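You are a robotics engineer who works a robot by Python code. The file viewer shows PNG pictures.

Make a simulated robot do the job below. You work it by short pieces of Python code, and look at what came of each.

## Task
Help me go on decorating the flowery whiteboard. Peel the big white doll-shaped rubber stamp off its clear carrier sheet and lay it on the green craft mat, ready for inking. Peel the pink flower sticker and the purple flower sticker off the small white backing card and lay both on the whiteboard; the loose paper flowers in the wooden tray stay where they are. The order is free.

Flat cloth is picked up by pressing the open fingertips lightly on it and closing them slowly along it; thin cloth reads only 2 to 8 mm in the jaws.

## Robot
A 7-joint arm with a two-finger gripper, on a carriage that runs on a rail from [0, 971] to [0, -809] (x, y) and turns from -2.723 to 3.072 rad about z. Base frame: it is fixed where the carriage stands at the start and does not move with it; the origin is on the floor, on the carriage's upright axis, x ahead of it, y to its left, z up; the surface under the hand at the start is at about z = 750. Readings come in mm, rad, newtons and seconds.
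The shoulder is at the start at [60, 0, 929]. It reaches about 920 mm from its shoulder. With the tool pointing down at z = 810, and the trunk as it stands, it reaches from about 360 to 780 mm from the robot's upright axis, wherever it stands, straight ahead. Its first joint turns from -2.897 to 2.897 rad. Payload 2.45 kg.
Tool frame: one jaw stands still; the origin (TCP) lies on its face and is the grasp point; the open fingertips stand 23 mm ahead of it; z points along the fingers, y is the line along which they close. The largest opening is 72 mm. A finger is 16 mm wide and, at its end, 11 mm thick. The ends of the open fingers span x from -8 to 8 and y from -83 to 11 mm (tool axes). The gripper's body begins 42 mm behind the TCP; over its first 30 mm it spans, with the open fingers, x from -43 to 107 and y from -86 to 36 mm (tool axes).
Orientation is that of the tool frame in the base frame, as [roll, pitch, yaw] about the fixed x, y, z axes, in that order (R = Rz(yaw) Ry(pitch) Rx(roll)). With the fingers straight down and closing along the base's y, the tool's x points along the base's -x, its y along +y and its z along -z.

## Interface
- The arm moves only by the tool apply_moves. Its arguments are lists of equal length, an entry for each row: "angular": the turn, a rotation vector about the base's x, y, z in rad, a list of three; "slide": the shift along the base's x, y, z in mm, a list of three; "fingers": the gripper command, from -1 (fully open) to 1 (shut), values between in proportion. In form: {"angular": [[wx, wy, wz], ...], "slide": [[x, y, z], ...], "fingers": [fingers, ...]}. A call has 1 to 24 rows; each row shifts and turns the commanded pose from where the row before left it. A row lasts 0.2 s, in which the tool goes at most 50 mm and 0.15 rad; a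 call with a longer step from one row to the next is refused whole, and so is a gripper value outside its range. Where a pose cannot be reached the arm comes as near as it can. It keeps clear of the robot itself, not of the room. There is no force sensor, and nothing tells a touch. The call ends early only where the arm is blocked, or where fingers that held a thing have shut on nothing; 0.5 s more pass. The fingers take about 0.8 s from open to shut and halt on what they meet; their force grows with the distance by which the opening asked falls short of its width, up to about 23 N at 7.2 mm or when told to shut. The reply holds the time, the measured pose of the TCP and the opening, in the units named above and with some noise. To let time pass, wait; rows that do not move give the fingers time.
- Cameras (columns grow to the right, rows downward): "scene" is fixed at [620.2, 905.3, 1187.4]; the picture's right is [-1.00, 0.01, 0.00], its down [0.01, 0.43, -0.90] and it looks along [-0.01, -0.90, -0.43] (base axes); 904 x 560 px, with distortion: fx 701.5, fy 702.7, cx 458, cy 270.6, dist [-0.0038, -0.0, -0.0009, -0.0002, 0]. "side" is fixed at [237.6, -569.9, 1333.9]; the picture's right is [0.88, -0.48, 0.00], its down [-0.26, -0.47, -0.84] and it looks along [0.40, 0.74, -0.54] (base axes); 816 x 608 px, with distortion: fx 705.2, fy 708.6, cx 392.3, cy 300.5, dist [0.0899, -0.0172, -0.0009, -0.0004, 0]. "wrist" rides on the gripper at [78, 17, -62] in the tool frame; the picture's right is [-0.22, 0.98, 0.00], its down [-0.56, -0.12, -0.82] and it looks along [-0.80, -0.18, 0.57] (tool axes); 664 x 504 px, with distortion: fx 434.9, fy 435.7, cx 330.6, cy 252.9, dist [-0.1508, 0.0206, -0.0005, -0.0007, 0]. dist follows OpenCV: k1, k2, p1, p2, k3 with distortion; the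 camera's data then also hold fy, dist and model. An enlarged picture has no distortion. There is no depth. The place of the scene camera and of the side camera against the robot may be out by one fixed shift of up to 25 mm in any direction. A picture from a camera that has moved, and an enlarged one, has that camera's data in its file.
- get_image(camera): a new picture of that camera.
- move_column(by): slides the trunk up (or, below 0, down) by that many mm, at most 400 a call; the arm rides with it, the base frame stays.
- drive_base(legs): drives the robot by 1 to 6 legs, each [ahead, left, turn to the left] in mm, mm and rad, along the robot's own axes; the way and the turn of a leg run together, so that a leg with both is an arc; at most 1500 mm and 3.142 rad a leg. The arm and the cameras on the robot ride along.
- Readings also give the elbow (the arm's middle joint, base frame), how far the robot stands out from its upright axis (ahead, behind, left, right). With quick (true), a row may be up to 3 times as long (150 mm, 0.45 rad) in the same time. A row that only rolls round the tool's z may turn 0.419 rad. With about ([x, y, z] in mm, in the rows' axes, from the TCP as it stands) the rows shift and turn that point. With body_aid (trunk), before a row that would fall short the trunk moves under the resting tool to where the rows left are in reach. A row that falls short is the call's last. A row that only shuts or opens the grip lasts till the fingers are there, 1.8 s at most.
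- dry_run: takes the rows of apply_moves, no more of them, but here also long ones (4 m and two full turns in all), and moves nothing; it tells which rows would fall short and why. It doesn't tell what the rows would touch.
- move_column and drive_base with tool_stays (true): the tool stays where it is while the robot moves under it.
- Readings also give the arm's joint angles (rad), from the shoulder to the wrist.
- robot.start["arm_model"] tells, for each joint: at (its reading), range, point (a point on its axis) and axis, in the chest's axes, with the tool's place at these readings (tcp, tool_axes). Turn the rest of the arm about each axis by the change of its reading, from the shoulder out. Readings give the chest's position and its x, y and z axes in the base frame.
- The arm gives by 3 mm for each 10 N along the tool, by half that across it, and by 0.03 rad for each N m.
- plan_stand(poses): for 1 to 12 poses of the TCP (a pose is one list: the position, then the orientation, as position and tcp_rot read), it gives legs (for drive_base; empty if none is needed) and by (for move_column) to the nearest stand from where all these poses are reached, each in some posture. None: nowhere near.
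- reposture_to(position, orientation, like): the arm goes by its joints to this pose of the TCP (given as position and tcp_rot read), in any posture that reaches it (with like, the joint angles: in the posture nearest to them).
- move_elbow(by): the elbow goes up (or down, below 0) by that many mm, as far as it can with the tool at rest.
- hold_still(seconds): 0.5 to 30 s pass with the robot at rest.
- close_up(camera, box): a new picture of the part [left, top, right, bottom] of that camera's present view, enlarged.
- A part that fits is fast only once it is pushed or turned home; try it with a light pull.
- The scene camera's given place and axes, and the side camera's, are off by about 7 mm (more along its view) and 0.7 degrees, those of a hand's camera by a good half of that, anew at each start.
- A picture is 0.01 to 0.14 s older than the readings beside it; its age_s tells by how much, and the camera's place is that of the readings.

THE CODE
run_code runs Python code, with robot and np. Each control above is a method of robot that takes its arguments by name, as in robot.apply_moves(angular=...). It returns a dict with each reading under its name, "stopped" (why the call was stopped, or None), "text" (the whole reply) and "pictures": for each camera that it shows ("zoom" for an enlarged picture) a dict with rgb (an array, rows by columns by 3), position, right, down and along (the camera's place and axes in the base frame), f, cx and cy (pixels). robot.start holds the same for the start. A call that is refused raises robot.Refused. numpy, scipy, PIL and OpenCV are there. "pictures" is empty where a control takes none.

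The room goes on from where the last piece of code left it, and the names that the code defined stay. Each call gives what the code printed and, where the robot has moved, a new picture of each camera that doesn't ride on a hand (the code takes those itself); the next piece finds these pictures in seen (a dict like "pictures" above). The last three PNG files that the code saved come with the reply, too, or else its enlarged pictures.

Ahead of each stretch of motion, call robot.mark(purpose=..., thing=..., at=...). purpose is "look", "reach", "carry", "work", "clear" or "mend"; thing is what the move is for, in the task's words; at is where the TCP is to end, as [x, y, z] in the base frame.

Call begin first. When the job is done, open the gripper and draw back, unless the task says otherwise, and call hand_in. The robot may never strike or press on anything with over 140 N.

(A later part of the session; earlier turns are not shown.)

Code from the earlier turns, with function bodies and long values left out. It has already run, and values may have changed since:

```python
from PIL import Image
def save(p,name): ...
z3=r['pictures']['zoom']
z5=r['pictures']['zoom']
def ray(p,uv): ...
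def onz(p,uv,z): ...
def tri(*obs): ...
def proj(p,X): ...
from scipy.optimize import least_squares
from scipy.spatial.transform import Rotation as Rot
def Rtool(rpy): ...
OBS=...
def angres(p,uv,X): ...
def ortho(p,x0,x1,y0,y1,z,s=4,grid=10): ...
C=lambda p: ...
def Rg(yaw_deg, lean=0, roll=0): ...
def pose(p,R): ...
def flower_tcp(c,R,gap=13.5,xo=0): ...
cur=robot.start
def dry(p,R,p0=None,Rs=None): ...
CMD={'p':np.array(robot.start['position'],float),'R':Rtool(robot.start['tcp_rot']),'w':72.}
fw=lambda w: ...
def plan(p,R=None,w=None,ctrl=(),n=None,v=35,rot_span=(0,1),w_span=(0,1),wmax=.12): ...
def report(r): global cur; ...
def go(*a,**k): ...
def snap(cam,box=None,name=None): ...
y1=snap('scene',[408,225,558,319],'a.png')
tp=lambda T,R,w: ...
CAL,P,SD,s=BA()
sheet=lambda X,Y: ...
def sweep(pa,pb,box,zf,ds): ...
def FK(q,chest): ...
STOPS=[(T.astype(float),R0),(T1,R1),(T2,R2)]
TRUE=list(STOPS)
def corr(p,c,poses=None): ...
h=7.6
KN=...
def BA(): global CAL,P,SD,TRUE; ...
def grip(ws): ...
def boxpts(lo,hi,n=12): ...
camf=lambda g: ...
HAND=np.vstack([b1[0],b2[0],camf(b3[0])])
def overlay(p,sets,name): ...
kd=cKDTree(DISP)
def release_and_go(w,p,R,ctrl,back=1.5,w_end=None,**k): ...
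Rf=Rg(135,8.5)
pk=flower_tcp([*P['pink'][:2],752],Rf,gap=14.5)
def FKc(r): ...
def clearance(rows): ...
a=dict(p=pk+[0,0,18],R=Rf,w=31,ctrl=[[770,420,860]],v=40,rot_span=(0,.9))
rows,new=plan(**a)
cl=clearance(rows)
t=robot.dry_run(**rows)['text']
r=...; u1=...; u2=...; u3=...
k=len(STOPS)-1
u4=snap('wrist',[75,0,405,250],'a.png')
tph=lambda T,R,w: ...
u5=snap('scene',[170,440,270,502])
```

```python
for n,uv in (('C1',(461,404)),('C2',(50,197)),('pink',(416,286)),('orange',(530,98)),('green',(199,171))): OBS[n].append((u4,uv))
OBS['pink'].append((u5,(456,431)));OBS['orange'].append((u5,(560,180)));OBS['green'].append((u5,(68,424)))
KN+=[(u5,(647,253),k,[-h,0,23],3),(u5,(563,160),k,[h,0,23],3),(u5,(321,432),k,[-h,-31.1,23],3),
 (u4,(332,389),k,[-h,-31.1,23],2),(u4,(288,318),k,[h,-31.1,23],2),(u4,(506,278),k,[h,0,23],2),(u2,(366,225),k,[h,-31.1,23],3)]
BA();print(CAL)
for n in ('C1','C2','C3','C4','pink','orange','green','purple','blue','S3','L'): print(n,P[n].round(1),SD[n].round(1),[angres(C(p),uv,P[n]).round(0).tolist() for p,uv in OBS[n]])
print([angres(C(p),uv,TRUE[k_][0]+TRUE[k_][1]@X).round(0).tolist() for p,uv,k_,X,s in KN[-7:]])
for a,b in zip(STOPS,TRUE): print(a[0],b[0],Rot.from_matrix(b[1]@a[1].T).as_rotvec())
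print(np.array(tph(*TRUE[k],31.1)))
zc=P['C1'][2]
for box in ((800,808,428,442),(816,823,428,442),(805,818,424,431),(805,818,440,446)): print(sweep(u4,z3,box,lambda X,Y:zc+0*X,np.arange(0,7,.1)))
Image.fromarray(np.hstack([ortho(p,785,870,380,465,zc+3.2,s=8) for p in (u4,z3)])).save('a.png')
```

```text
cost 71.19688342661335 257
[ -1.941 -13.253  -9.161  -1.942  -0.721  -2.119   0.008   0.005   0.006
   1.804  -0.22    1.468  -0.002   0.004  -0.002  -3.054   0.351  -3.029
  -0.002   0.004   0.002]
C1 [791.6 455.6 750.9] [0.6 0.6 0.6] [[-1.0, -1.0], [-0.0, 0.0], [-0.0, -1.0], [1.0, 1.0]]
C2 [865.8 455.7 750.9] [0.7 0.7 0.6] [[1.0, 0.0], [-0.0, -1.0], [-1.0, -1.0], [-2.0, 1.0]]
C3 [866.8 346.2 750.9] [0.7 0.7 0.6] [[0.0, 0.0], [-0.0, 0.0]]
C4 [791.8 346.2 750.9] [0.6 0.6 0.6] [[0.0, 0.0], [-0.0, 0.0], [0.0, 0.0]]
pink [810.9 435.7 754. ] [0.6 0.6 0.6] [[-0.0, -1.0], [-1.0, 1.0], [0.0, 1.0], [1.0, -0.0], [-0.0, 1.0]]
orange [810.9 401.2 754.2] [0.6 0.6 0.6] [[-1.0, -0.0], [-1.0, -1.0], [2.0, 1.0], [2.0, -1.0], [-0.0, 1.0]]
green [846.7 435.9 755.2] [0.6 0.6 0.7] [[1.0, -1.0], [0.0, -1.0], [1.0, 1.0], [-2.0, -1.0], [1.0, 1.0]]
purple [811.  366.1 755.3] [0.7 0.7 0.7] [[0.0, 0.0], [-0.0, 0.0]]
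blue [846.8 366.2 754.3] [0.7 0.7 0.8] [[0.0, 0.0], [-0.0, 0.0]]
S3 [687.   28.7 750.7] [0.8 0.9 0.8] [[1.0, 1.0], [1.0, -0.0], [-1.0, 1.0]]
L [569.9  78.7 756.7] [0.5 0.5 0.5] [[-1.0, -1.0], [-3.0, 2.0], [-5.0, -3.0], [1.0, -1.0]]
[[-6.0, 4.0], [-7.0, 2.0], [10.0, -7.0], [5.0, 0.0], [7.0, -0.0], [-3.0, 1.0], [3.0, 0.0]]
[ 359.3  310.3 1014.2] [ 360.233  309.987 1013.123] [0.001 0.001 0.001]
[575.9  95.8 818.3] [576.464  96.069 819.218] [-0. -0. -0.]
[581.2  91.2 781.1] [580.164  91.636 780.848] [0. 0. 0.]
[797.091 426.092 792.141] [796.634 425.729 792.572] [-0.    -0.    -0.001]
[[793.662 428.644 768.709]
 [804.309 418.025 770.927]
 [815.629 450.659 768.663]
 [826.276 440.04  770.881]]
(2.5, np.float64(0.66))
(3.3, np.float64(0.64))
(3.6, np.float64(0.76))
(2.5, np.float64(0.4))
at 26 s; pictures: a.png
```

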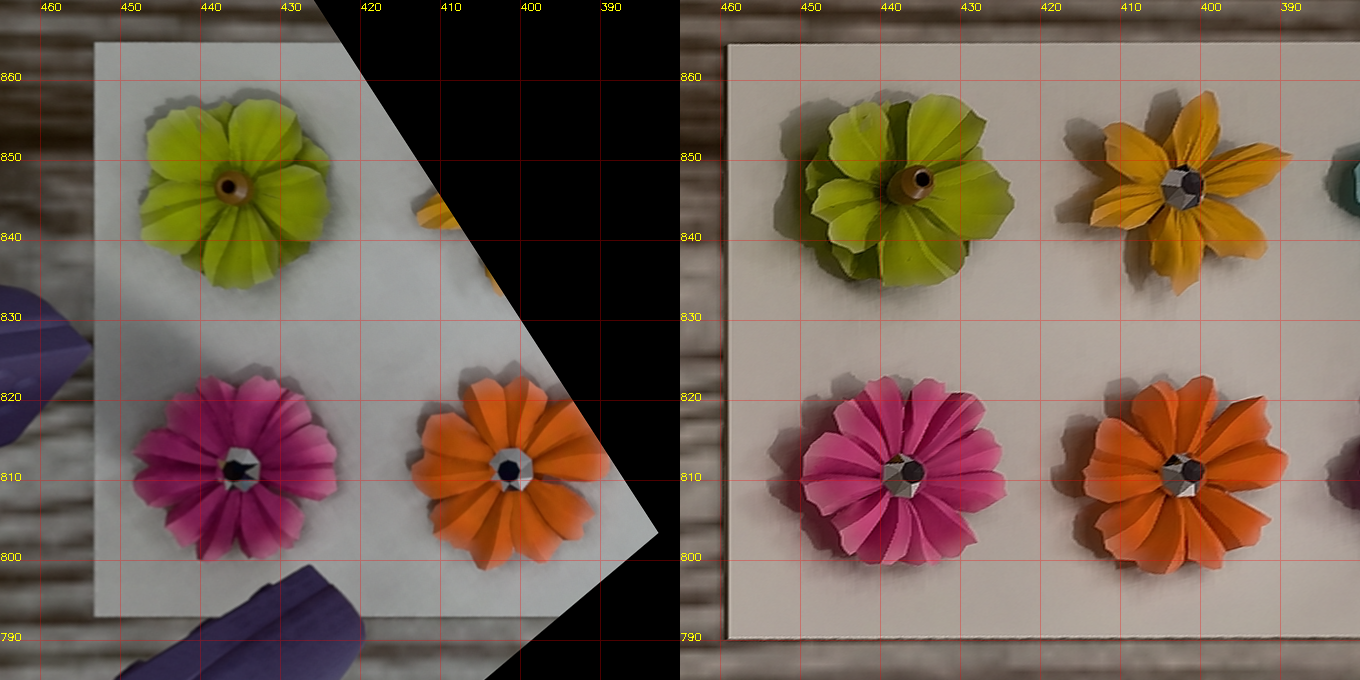

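```python
def want(c,R,zc,gap=13.8,xo=-3):
    return np.array([c[0],c[1],zc+(xo+h)*R[2,0]])-R@[xo,-gap,23]
d=want(P['pink'],TRUE[k][1],zc)-TRUE[k][0];print(d)
r=go(CMD['p']+d+[0,0,4.5],n=4);print(FKc(r))
def newstop():
    STOPS.append(((np.array(cur['position'])+FKc(cur))/2,Rtool(cur['tcp_rot'])));TRUE.append(STOPS[-1]);return len(STOPS)-1
k=newstop()
u6=snap('wrist',[75,30,405,280],'a.png');u6['k']=k
print(proj(C(u6),[P[n] for n in('C1','C2','pink','orange','green')]))
u7=snap('scene',[160,435,280,510]);Image.fromarray((255*(u7['rgb']/255.)**.5).astype(np.uint8)).save('b.png');print(proj(C(u7),tph(*STOPS[k],31.1)))
```

```text
[  4.314   0.47  -17.814]
t 26.8 pos [801.5, 427.5, 779.9] cmd [803.5 427.7 779.4] rot err [-0.001  0.003  0.005] grip 31.1 stopped None q [0.054, 1.314, 0.494, 0.543, -1.054, 1.504, -2.581]
[801.528 428.879 779.873]
[[485.578 393.066]
 [ 37.741 175.942]
 [441.801 271.537]
 [576.5    73.365]
 [202.844 149.698]]
[[575.195 352.107]
 [504.649 272.446]
 [318.634 495.613]
 [249.378 411.126]]
at 27 s; pictures: scene, side, a.png, b.png
```

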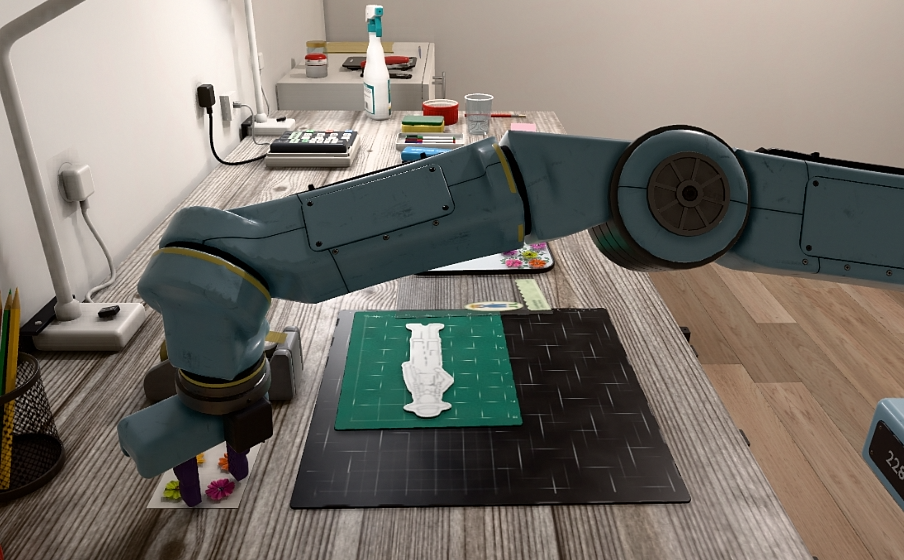

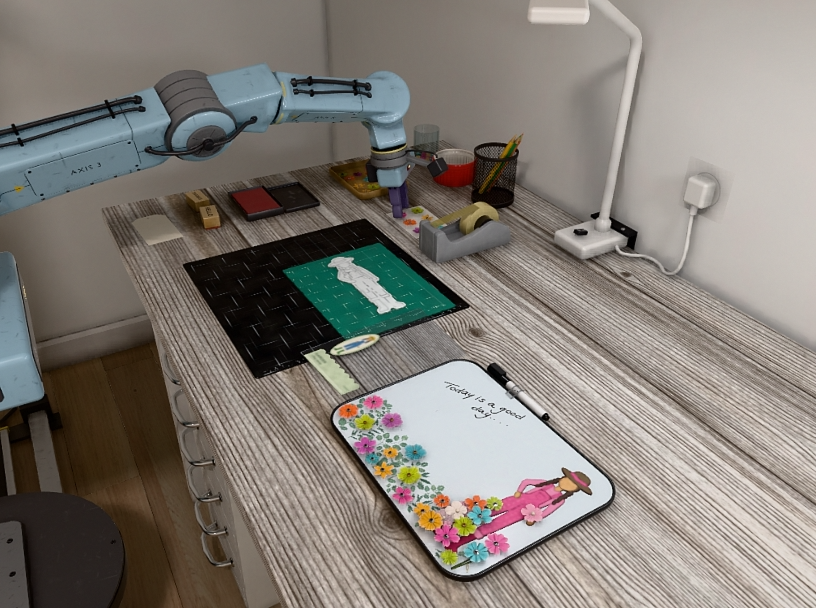

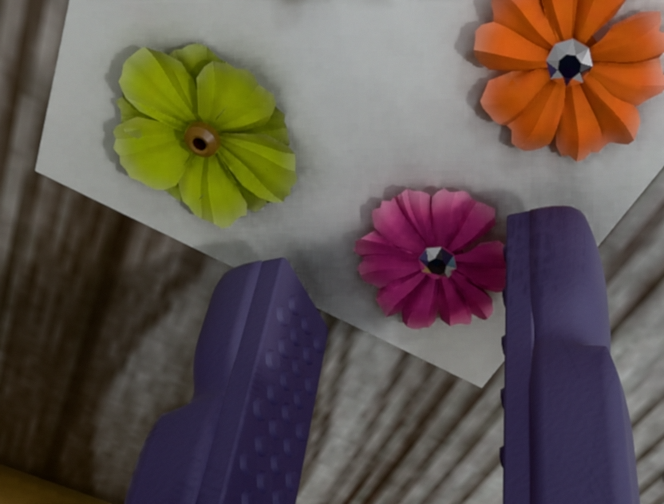

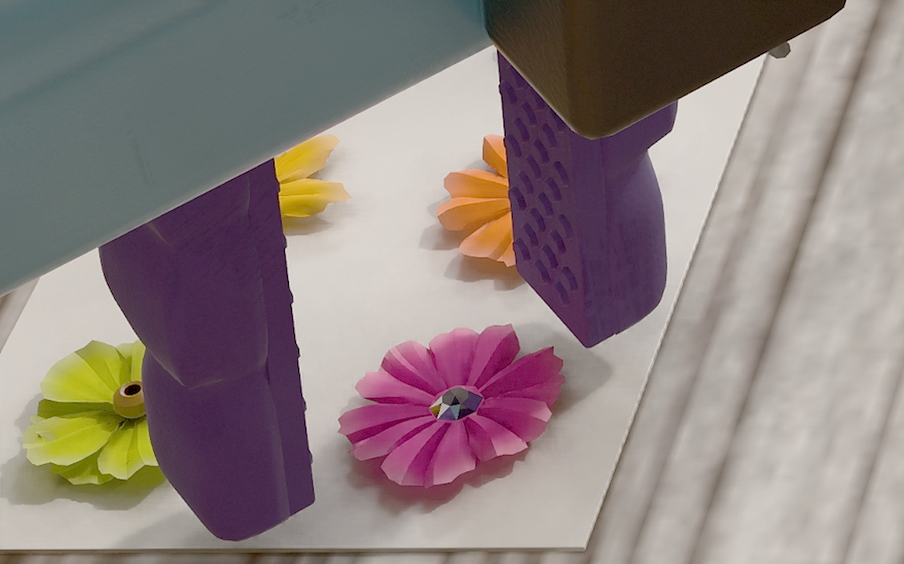

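```python
def localfit(k,wobs,tobs):
    T_,R_=STOPS[k]
    def ps(x): 
        l=list(TRUE);l[k]=(T_+x[:3],Rot.from_rotvec(x[3:]).as_matrix()@R_);return l
    def f(x):
        l=ps(x);res=[x/np.array([.8]*3+[.002]*3)]
        for p,uv,X in wobs: res.append(angres(corr(p,CAL,l),uv,X)/2)
        for p,uv,X in tobs: res.append(angres(C(p),uv,l[k][0]+l[k][1]@X)/3)
        return np.concatenate(res)
    s=least_squares(f,np.zeros(6),x_scale='jac');TRUE[k]=ps(s.x)[k];print(s.x,s.fun.round(1));return TRUE[k]
Tt,Rt=localfit(k,[(u6,(482,387),P['C1']),(u6,(35,170),P['C2']),(u6,(438,266),P['pink']),(u6,(570,67),P['orange']),(u6,(199,143),P['green'])],
 [(u7,(587,349),[-h,0.5,23]),(u7,(516,270),[h,0.5,23]),(u7,(315,503),[-h,-31.7,23])])
print(Tt,Rt.T@(P['pink']-Tt));d=want(P['pink'],Rt,zc,gap=13.3)-Tt;print(d,Rt.T@[d[0],d[1],0])
```

```text
[-0.803  0.346  0.327  0.    -0.    -0.001] [-1.   0.4  0.4  0.1 -0.  -0.3  0.5  0.9 -0.9  0.1  0.2  0.1  1.3 -0.5
 -0.3  0.2 -0.7  0.3 -0.5  0.   1.4 -1.5]
[800.711 428.535 780.213] [ -1.612 -12.334  26.248]
[ 0.628 -1.993 -5.443] [1.828 0.974 0.273]
at 27 s; pictures: none, as the robot has not moved
```

```python
r=go(CMD['p']+d,ctrl=[CMD['p']+[d[0],d[1],-1]],n=3);print(FKc(r))
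k=newstop()
u6=snap('wrist',[75,30,405,280],'a.png');u6['k']=k
print(proj(C(u6),[P[n] for n in('C1','C2','pink','orange','green')]))
def bright(p,name): Image.fromarray((255*(p['rgb']/255.)**.55).astype(np.uint8)).save(name)
u7=snap('scene',[160,440,280,515]);bright(u7,'b.png');print(proj(C(u7),tph(*STOPS[k],31.1)))
```

```text
t 27.6 pos [801.5, 425.7, 774.6] cmd [804.1 425.7 774. ] rot err [-0.001  0.003  0.004] grip 31.3 stopped None q [0.058, 1.321, 0.494, 0.545, -1.052, 1.494, -2.58]
[801.356 426.181 774.247]
[[476.859 421.968]
 [ 17.121 207.827]
 [430.38  303.38 ]
 [565.623 107.301]
 [184.251 183.291]]
[[587.895 337.742]
 [517.725 258.183]
 [333.294 480.973]
 [264.397 396.632]]
at 28 s; pictures: scene, side, a.png, b.png
```

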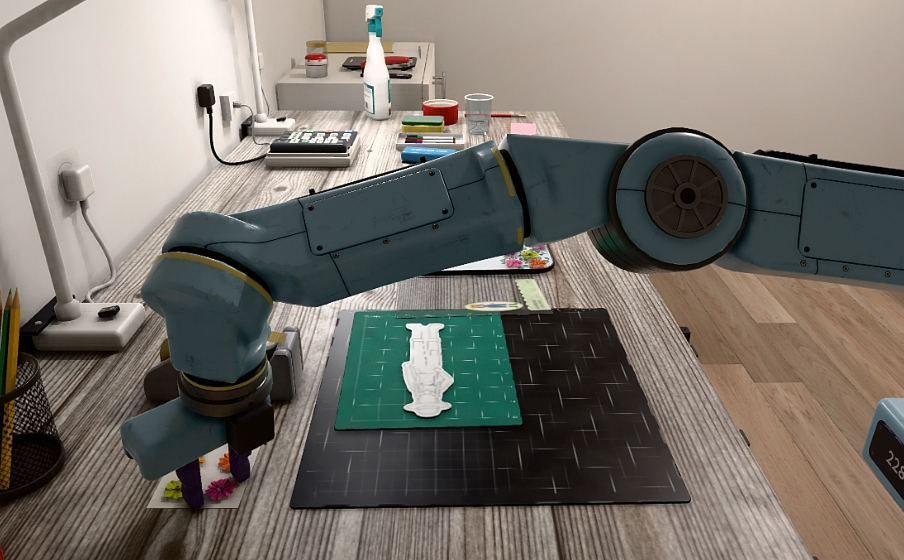

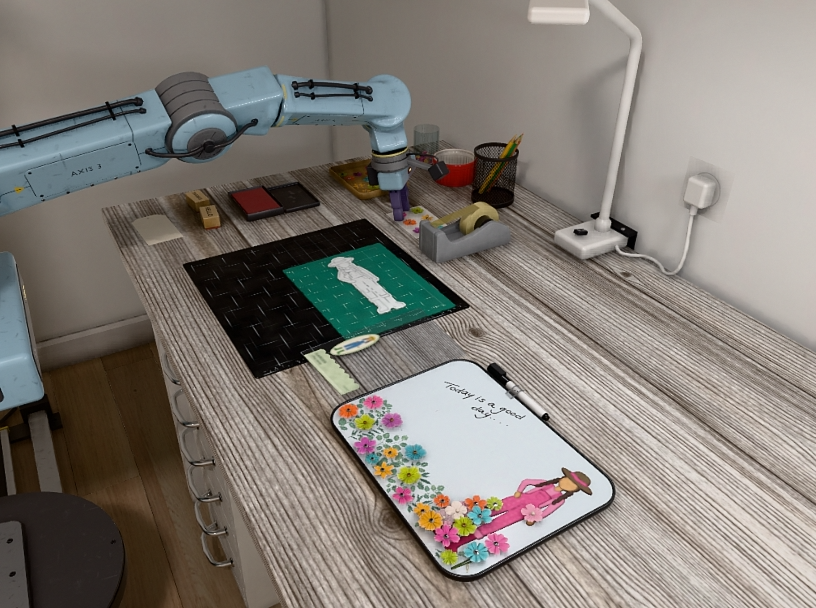

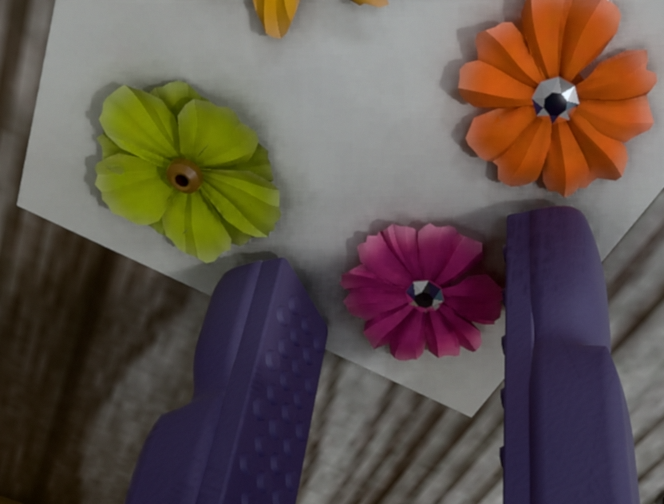

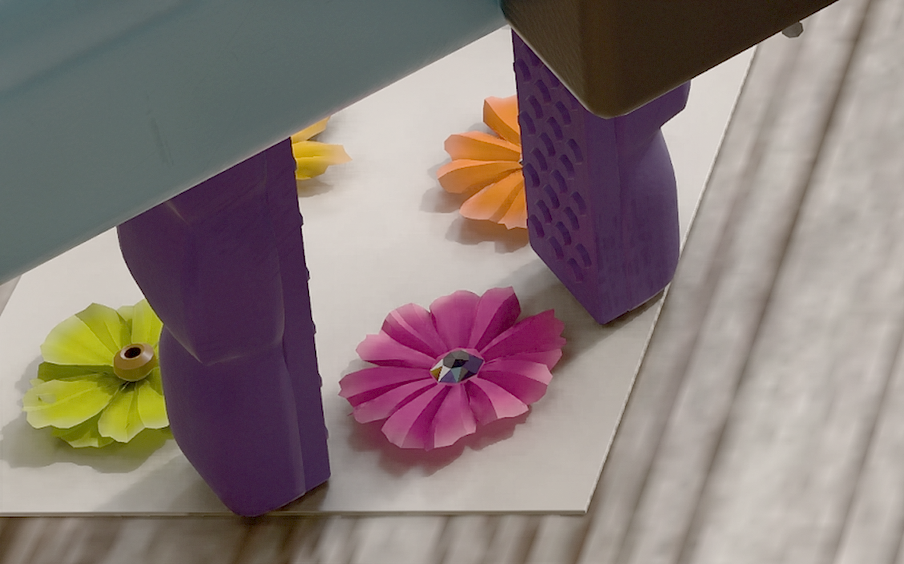

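```python
r=grip([20]);print(FKc(r))
u8=snap('wrist',[75,30,405,280],'a.png');u8['k']=k
u7=snap('scene',[160,440,280,515]);bright(u7,'b.png')
```

```text
t 28.4 pos [801.5, 425.7, 774.6] cmd [804.1 425.7 774. ] rot err [-0.001  0.003  0.004] grip 23.6 stopped None q [0.059, 1.319, 0.494, 0.545, -1.052, 1.494, -2.58]
[801.77  425.416 775.724]
at 28 s; pictures: scene, side, a.png, b.png
```

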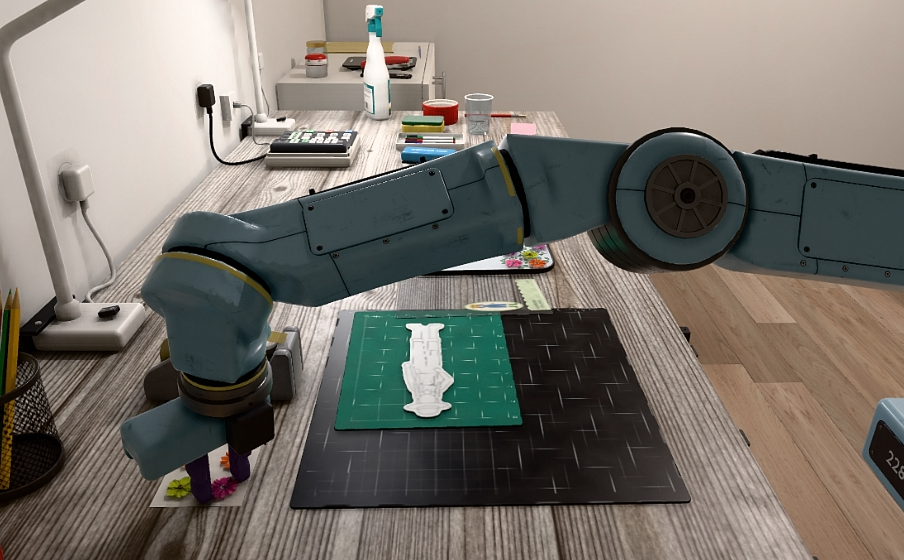

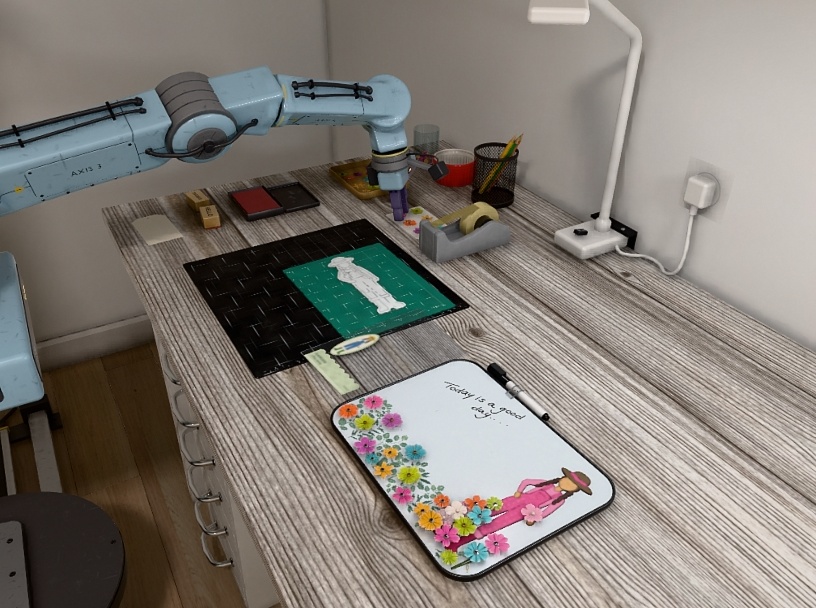

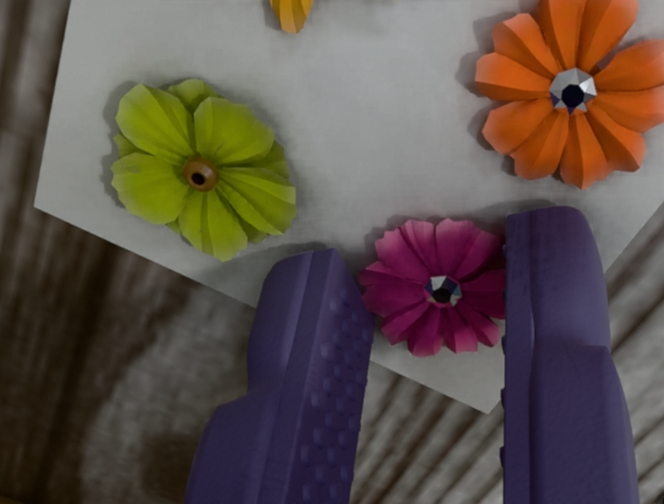

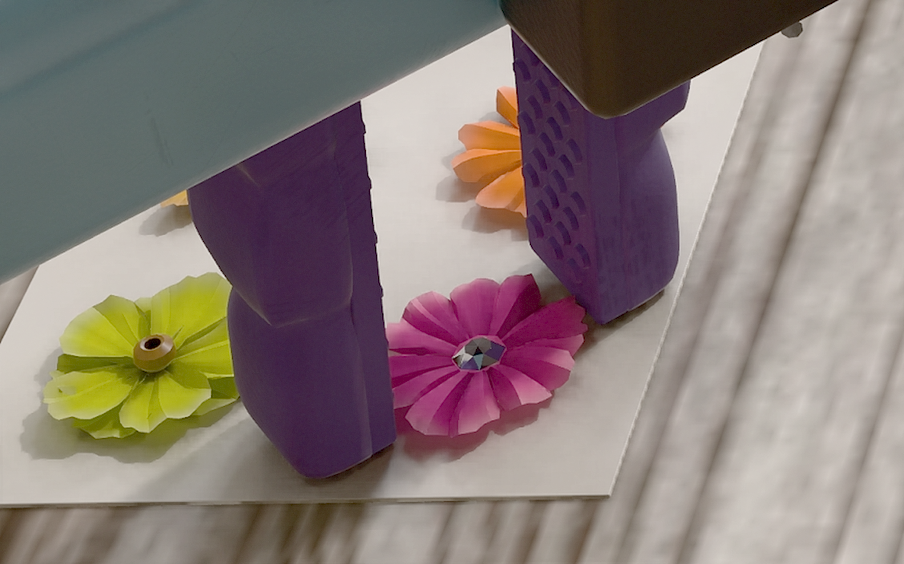

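```python
Rgrasp=CMD['R'].copy();pgrasp=CMD['p'].copy()
robot.mark(purpose='work',thing='pink flower sticker',at=[800,427,783])
r=go(CMD['p']+[-1.4,1.4,9],Rg(135,13.5),n=5);print(FKc(r))
u8=snap('wrist',[75,30,405,280],'a.png')
u7=snap('scene',[130,410,300,520]);bright(u7,'b.png')
u2=snap('side',[345,165,481,267],'c.png')
```

```text
t 29.8 pos [802.1, 427.9, 783.0] cmd [802.7 427.1 783. ] rot err [-0.004 -0.001  0.004] grip 23.6 stopped None q [0.065, 1.253, 0.475, 0.691, -1.079, 1.358, -2.435]
[801.854 426.642 782.429]
at 30 s; pictures: scene, side, a.png, b.png, c.png
```

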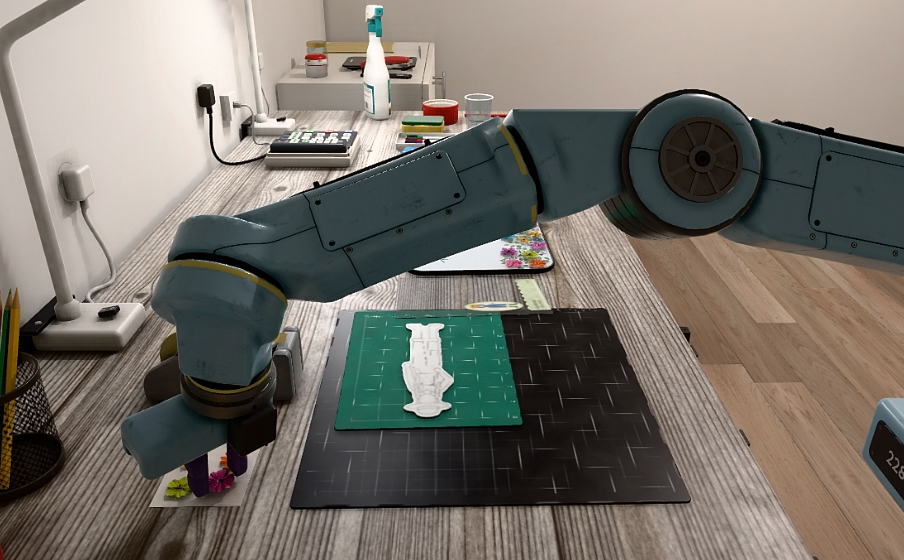

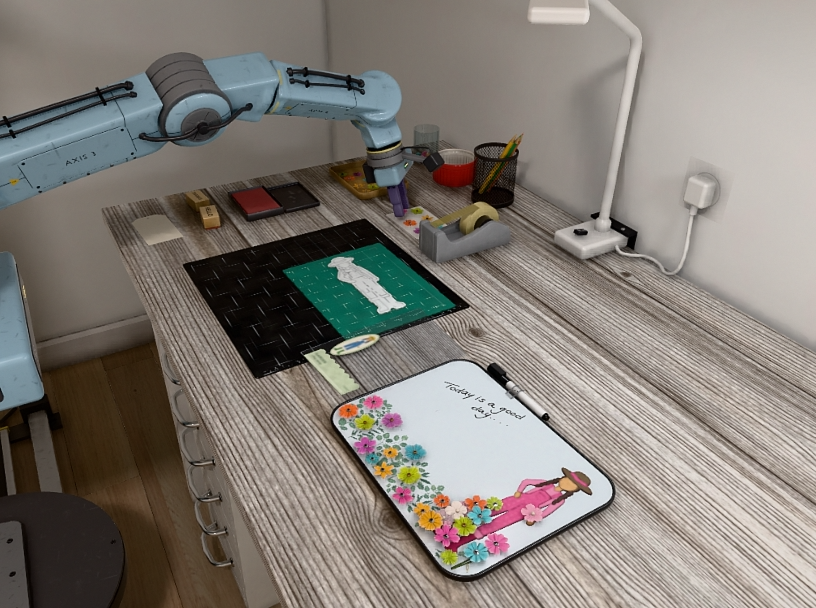

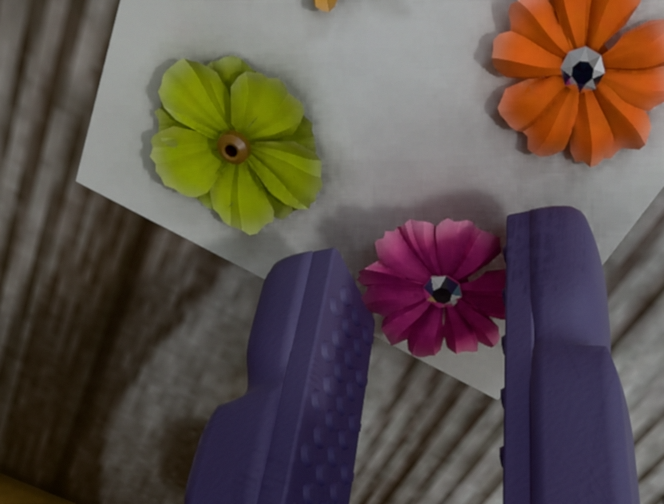

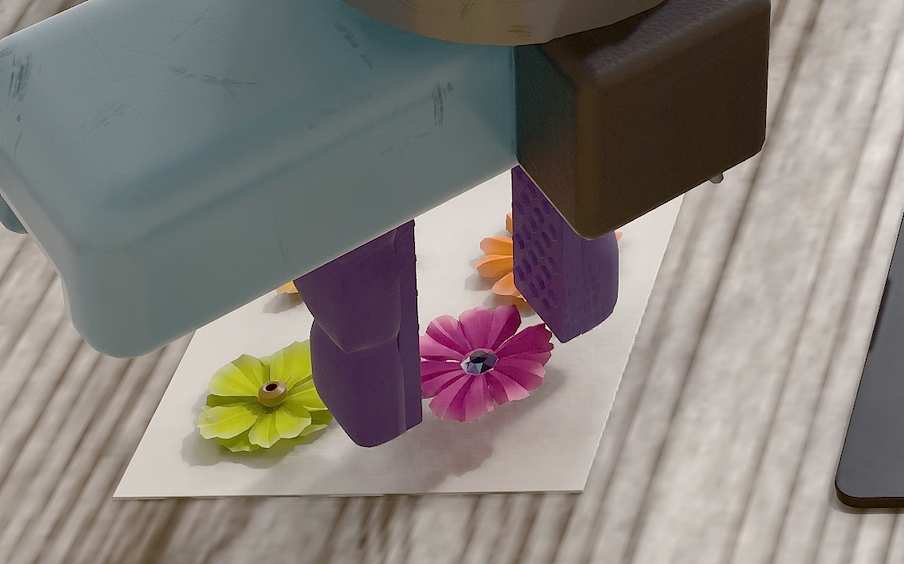

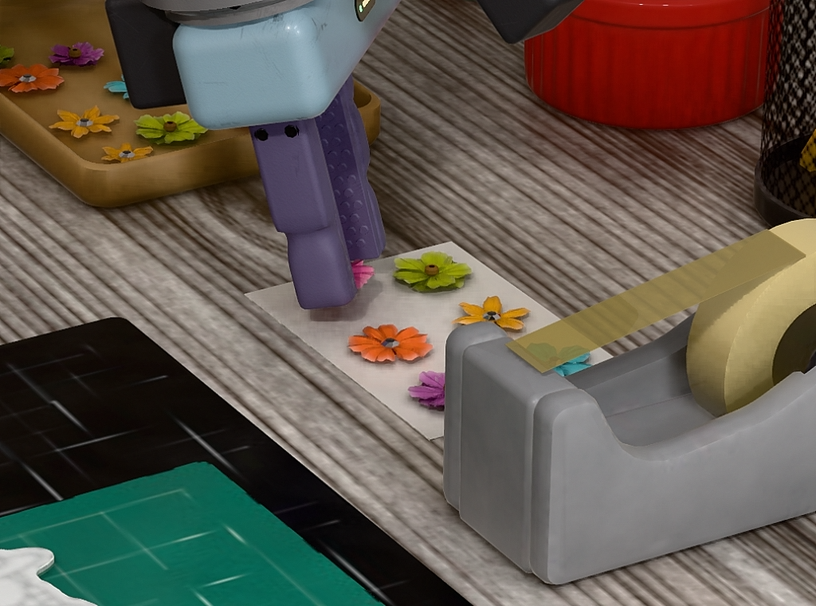

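```python
zs=np.arange(-4,4,.1)
print(sweep(y1,z5,(615,670,-105,-10),lambda X,Y:757+0*X,zs),sweep(y1,z5,(508,520,-20,8),lambda X,Y:757+0*X,zs),P['wbpink'])
print(tri((C(y1),(372,152)),(C(z5),(272,189))))
Image.fromarray(ortho(z5,460,720,-270,40,757,s=3,grid=20)).save('a.png')
Rw=Rg(100,8.5)
pw=want([575,-50],Rw,757,gap=11.8);print(pw)
a=dict(p=pw+[0,0,4],R=Rw,ctrl=[[790,430,900],[600,380,860],[pw[0],pw[1],890]],v=47,rot_span=(.05,.9))
rows,new=plan(**a);print(len(rows['slide']),clearance(rows),robot.dry_run(**rows)['text']);print((CMD['p']+np.cumsum(rows['slide'],0)).round(0))
```

```text
(-0.3, np.float64(0.77)) (-0.5, np.float64(0.65)) [528.613  -2.099 759.606]
(array([576.3, -41.8, 754.3]), [14.0, 14.0])
[563.304 -51.623 780.871]
20 [73, 80, 90, 90, 81, 77, 70, 73, 92, 113, 131, 149, 175, 206, 235, 262, 281, 292, 294, 294] every row is in reach
[[802. 427. 787.]
 [799. 427. 800.]
 [790. 425. 818.]
 [773. 416. 837.]
 [749. 400. 851.]
 [723. 375. 860.]
 [697. 343. 865.]
 [673. 307. 868.]
 [652. 266. 868.]
 [632. 224. 867.]
 [616. 180. 865.]
 [602. 137. 861.]
 [590.  95. 856.]
 [581.  56. 849.]
 [574.  20. 840.]
 [569. -10. 830.]
 [565. -33. 816.]
 [564. -47. 802.]
 [563. -51. 789.]
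 [563. -52. 785.]]
at 30 s; pictures: scene, side, a.png
```

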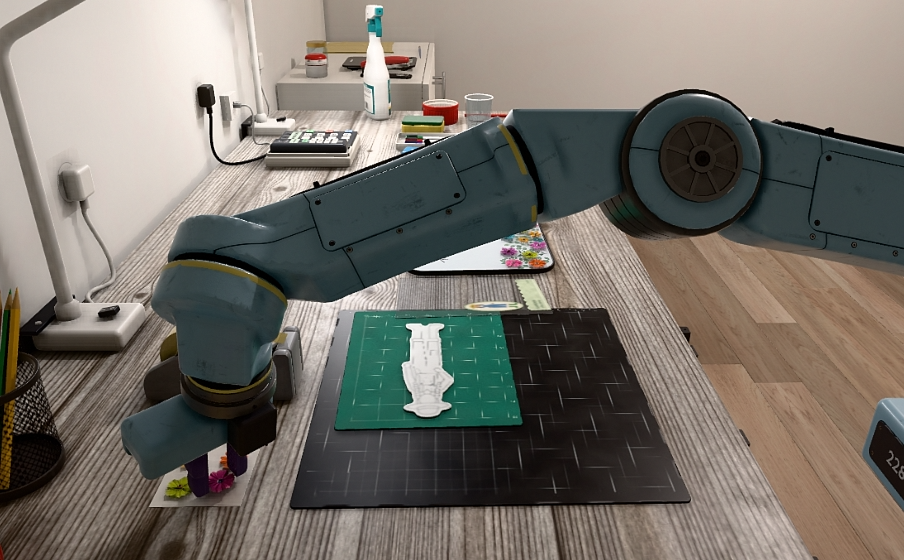

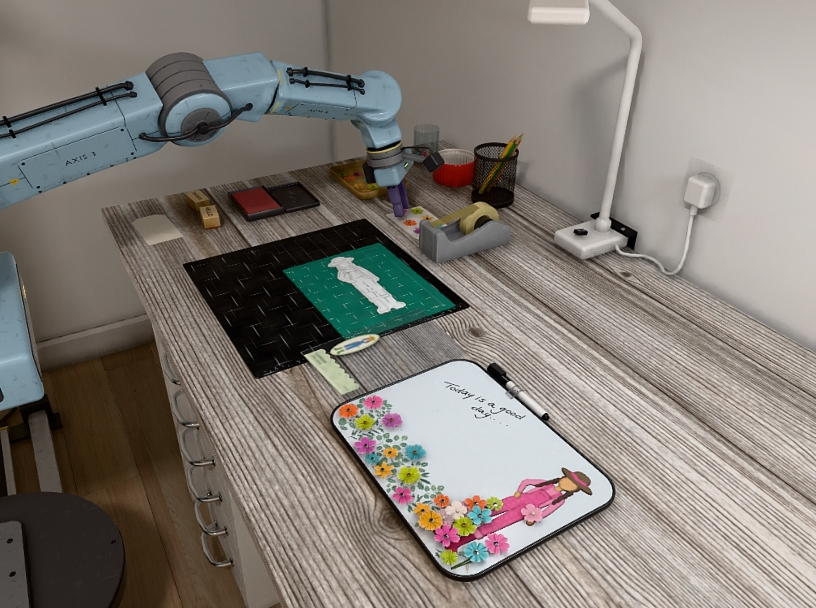

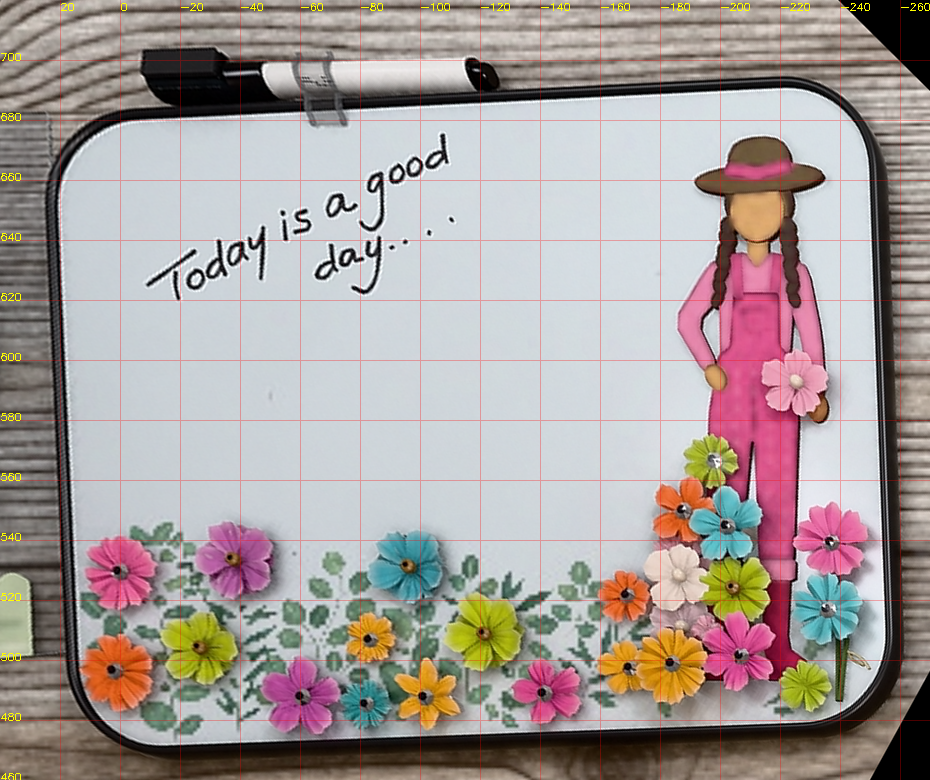

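```python
pw=want([579,-58],Rw,756.6,gap=11.8)
robot.mark(purpose='carry',thing='pink flower sticker',at=pw.round(0).tolist())
r=go(p=pw+[1,0,4],R=Rw,ctrl=[[790,430,900],[620,370,850],[pw[0],pw[1],885]],v=47,rot_span=(.05,.9));print(FKc(r),pw)
k=newstop()
v1=snap('wrist',None,'a.png');v1['k']=k
v2=snap('side',[370,370,506,472],'b.png');v3=snap('scene',[400,200,550,294],'c.png')
print(proj(C(v2),tph(*STOPS[k],23.6)));print(proj(C(v3),tph(*STOPS[k],23.6)));print(proj(C(v1),[P['wbpink'],P['wborange'],P['wbgreen'],P['wbpurple']]))
```

```text
t 34.1 pos [567.5, -60.3, 783.1] cmd [568.3 -59.6 784.5] rot err [-0.001 -0.004  0.005] grip 23.6 stopped None q [0.902, 1.105, 0.442, 1.023, -0.901, 1.182, -2.505]
[567.32  -59.319 783.349] [567.304 -59.623 780.471]
[[322.048 285.644]
 [373.417 318.045]
 [411.489 234.143]
 [463.281 265.376]]
[[510.011 282.817]
 [496.883 250.422]
 [415.78  289.366]
 [403.714 256.768]]
[[444.316 290.977]
 [530.678 293.377]
 [535.012 241.428]
 [450.653 213.502]]
at 34 s; pictures: scene, side, a.png, b.png, c.png
```

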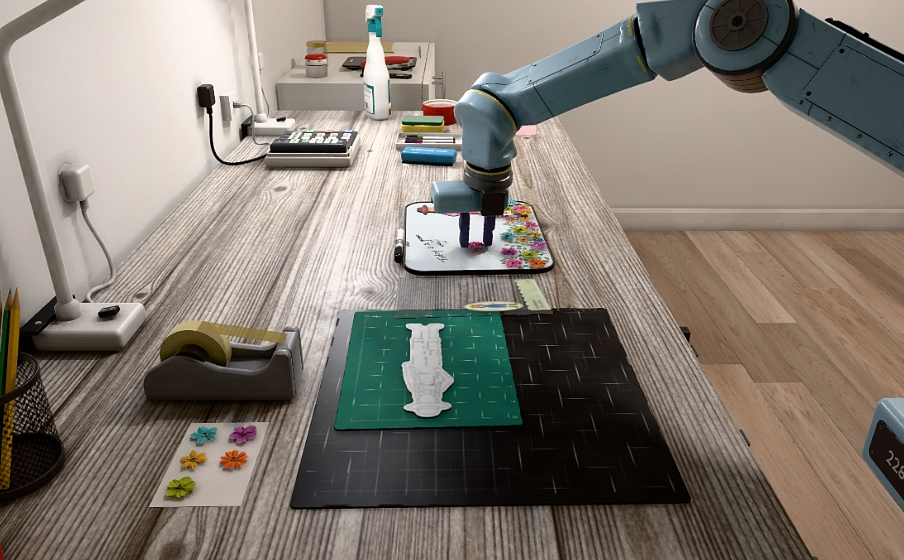

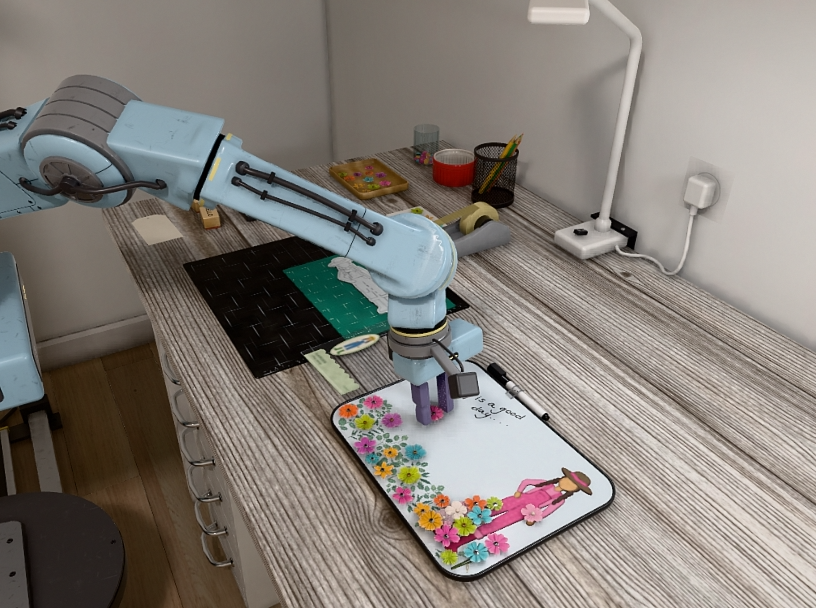

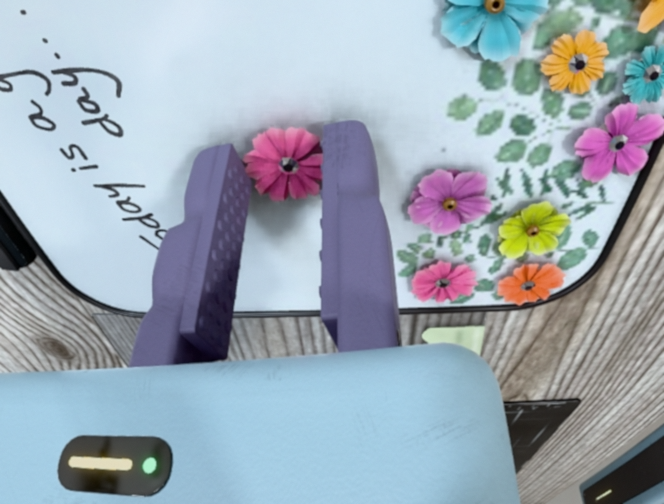

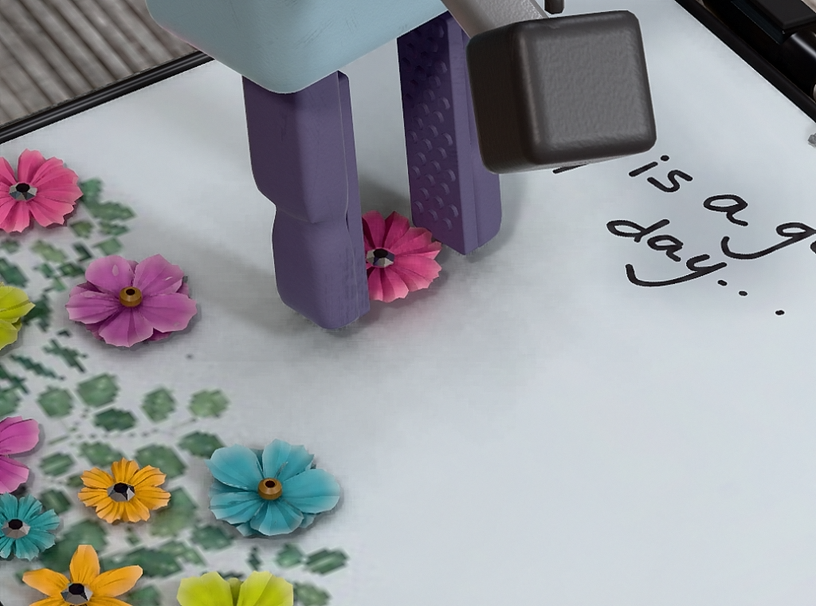

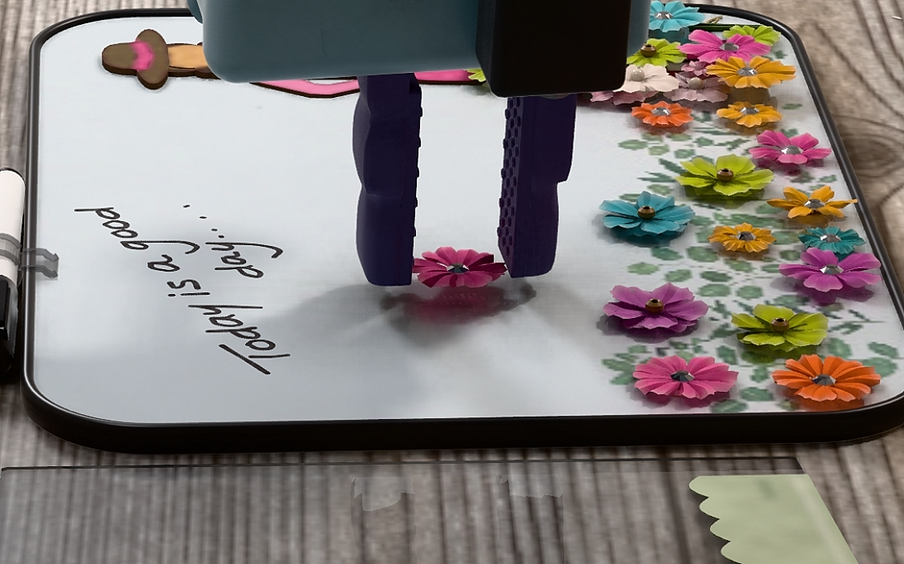

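```python
X,e=tri((C(v2),(381,255)),(C(v3),(457,266)));Xw,e2=tri((C(v2),(22,188)),(C(v3),(681,373)));print(X,e,Xw,e2)
gap=float(np.clip(X[2]-3.1-756.6,2.5,5));print(gap)
r=go(CMD['p']+[0,0,-gap-.2],n=2);print(FKc(r))
v2=snap('side',[370,370,506,472],'a.png');v3=snap('scene',[400,200,550,294],'b.png')
c1=snap('scene',[130,410,290,520],'c.png')
```

```text
[579.6 -57.2 763.1] [0.3, 0.3] [528.7  -2.1 759.8] [0.4, 0.4]
3.3999999999999773
t 34.7 pos [567.8, -59.3, 780.9] cmd [568.3 -59.6 780.9] rot err [-0.001 -0.004  0.005] grip 23.6 stopped None q [0.902, 1.107, 0.44, 1.026, -0.901, 1.173, -2.499]
[567.027 -59.812 781.05 ]
at 35 s; pictures: scene, side, a.png, b.png, c.png
```

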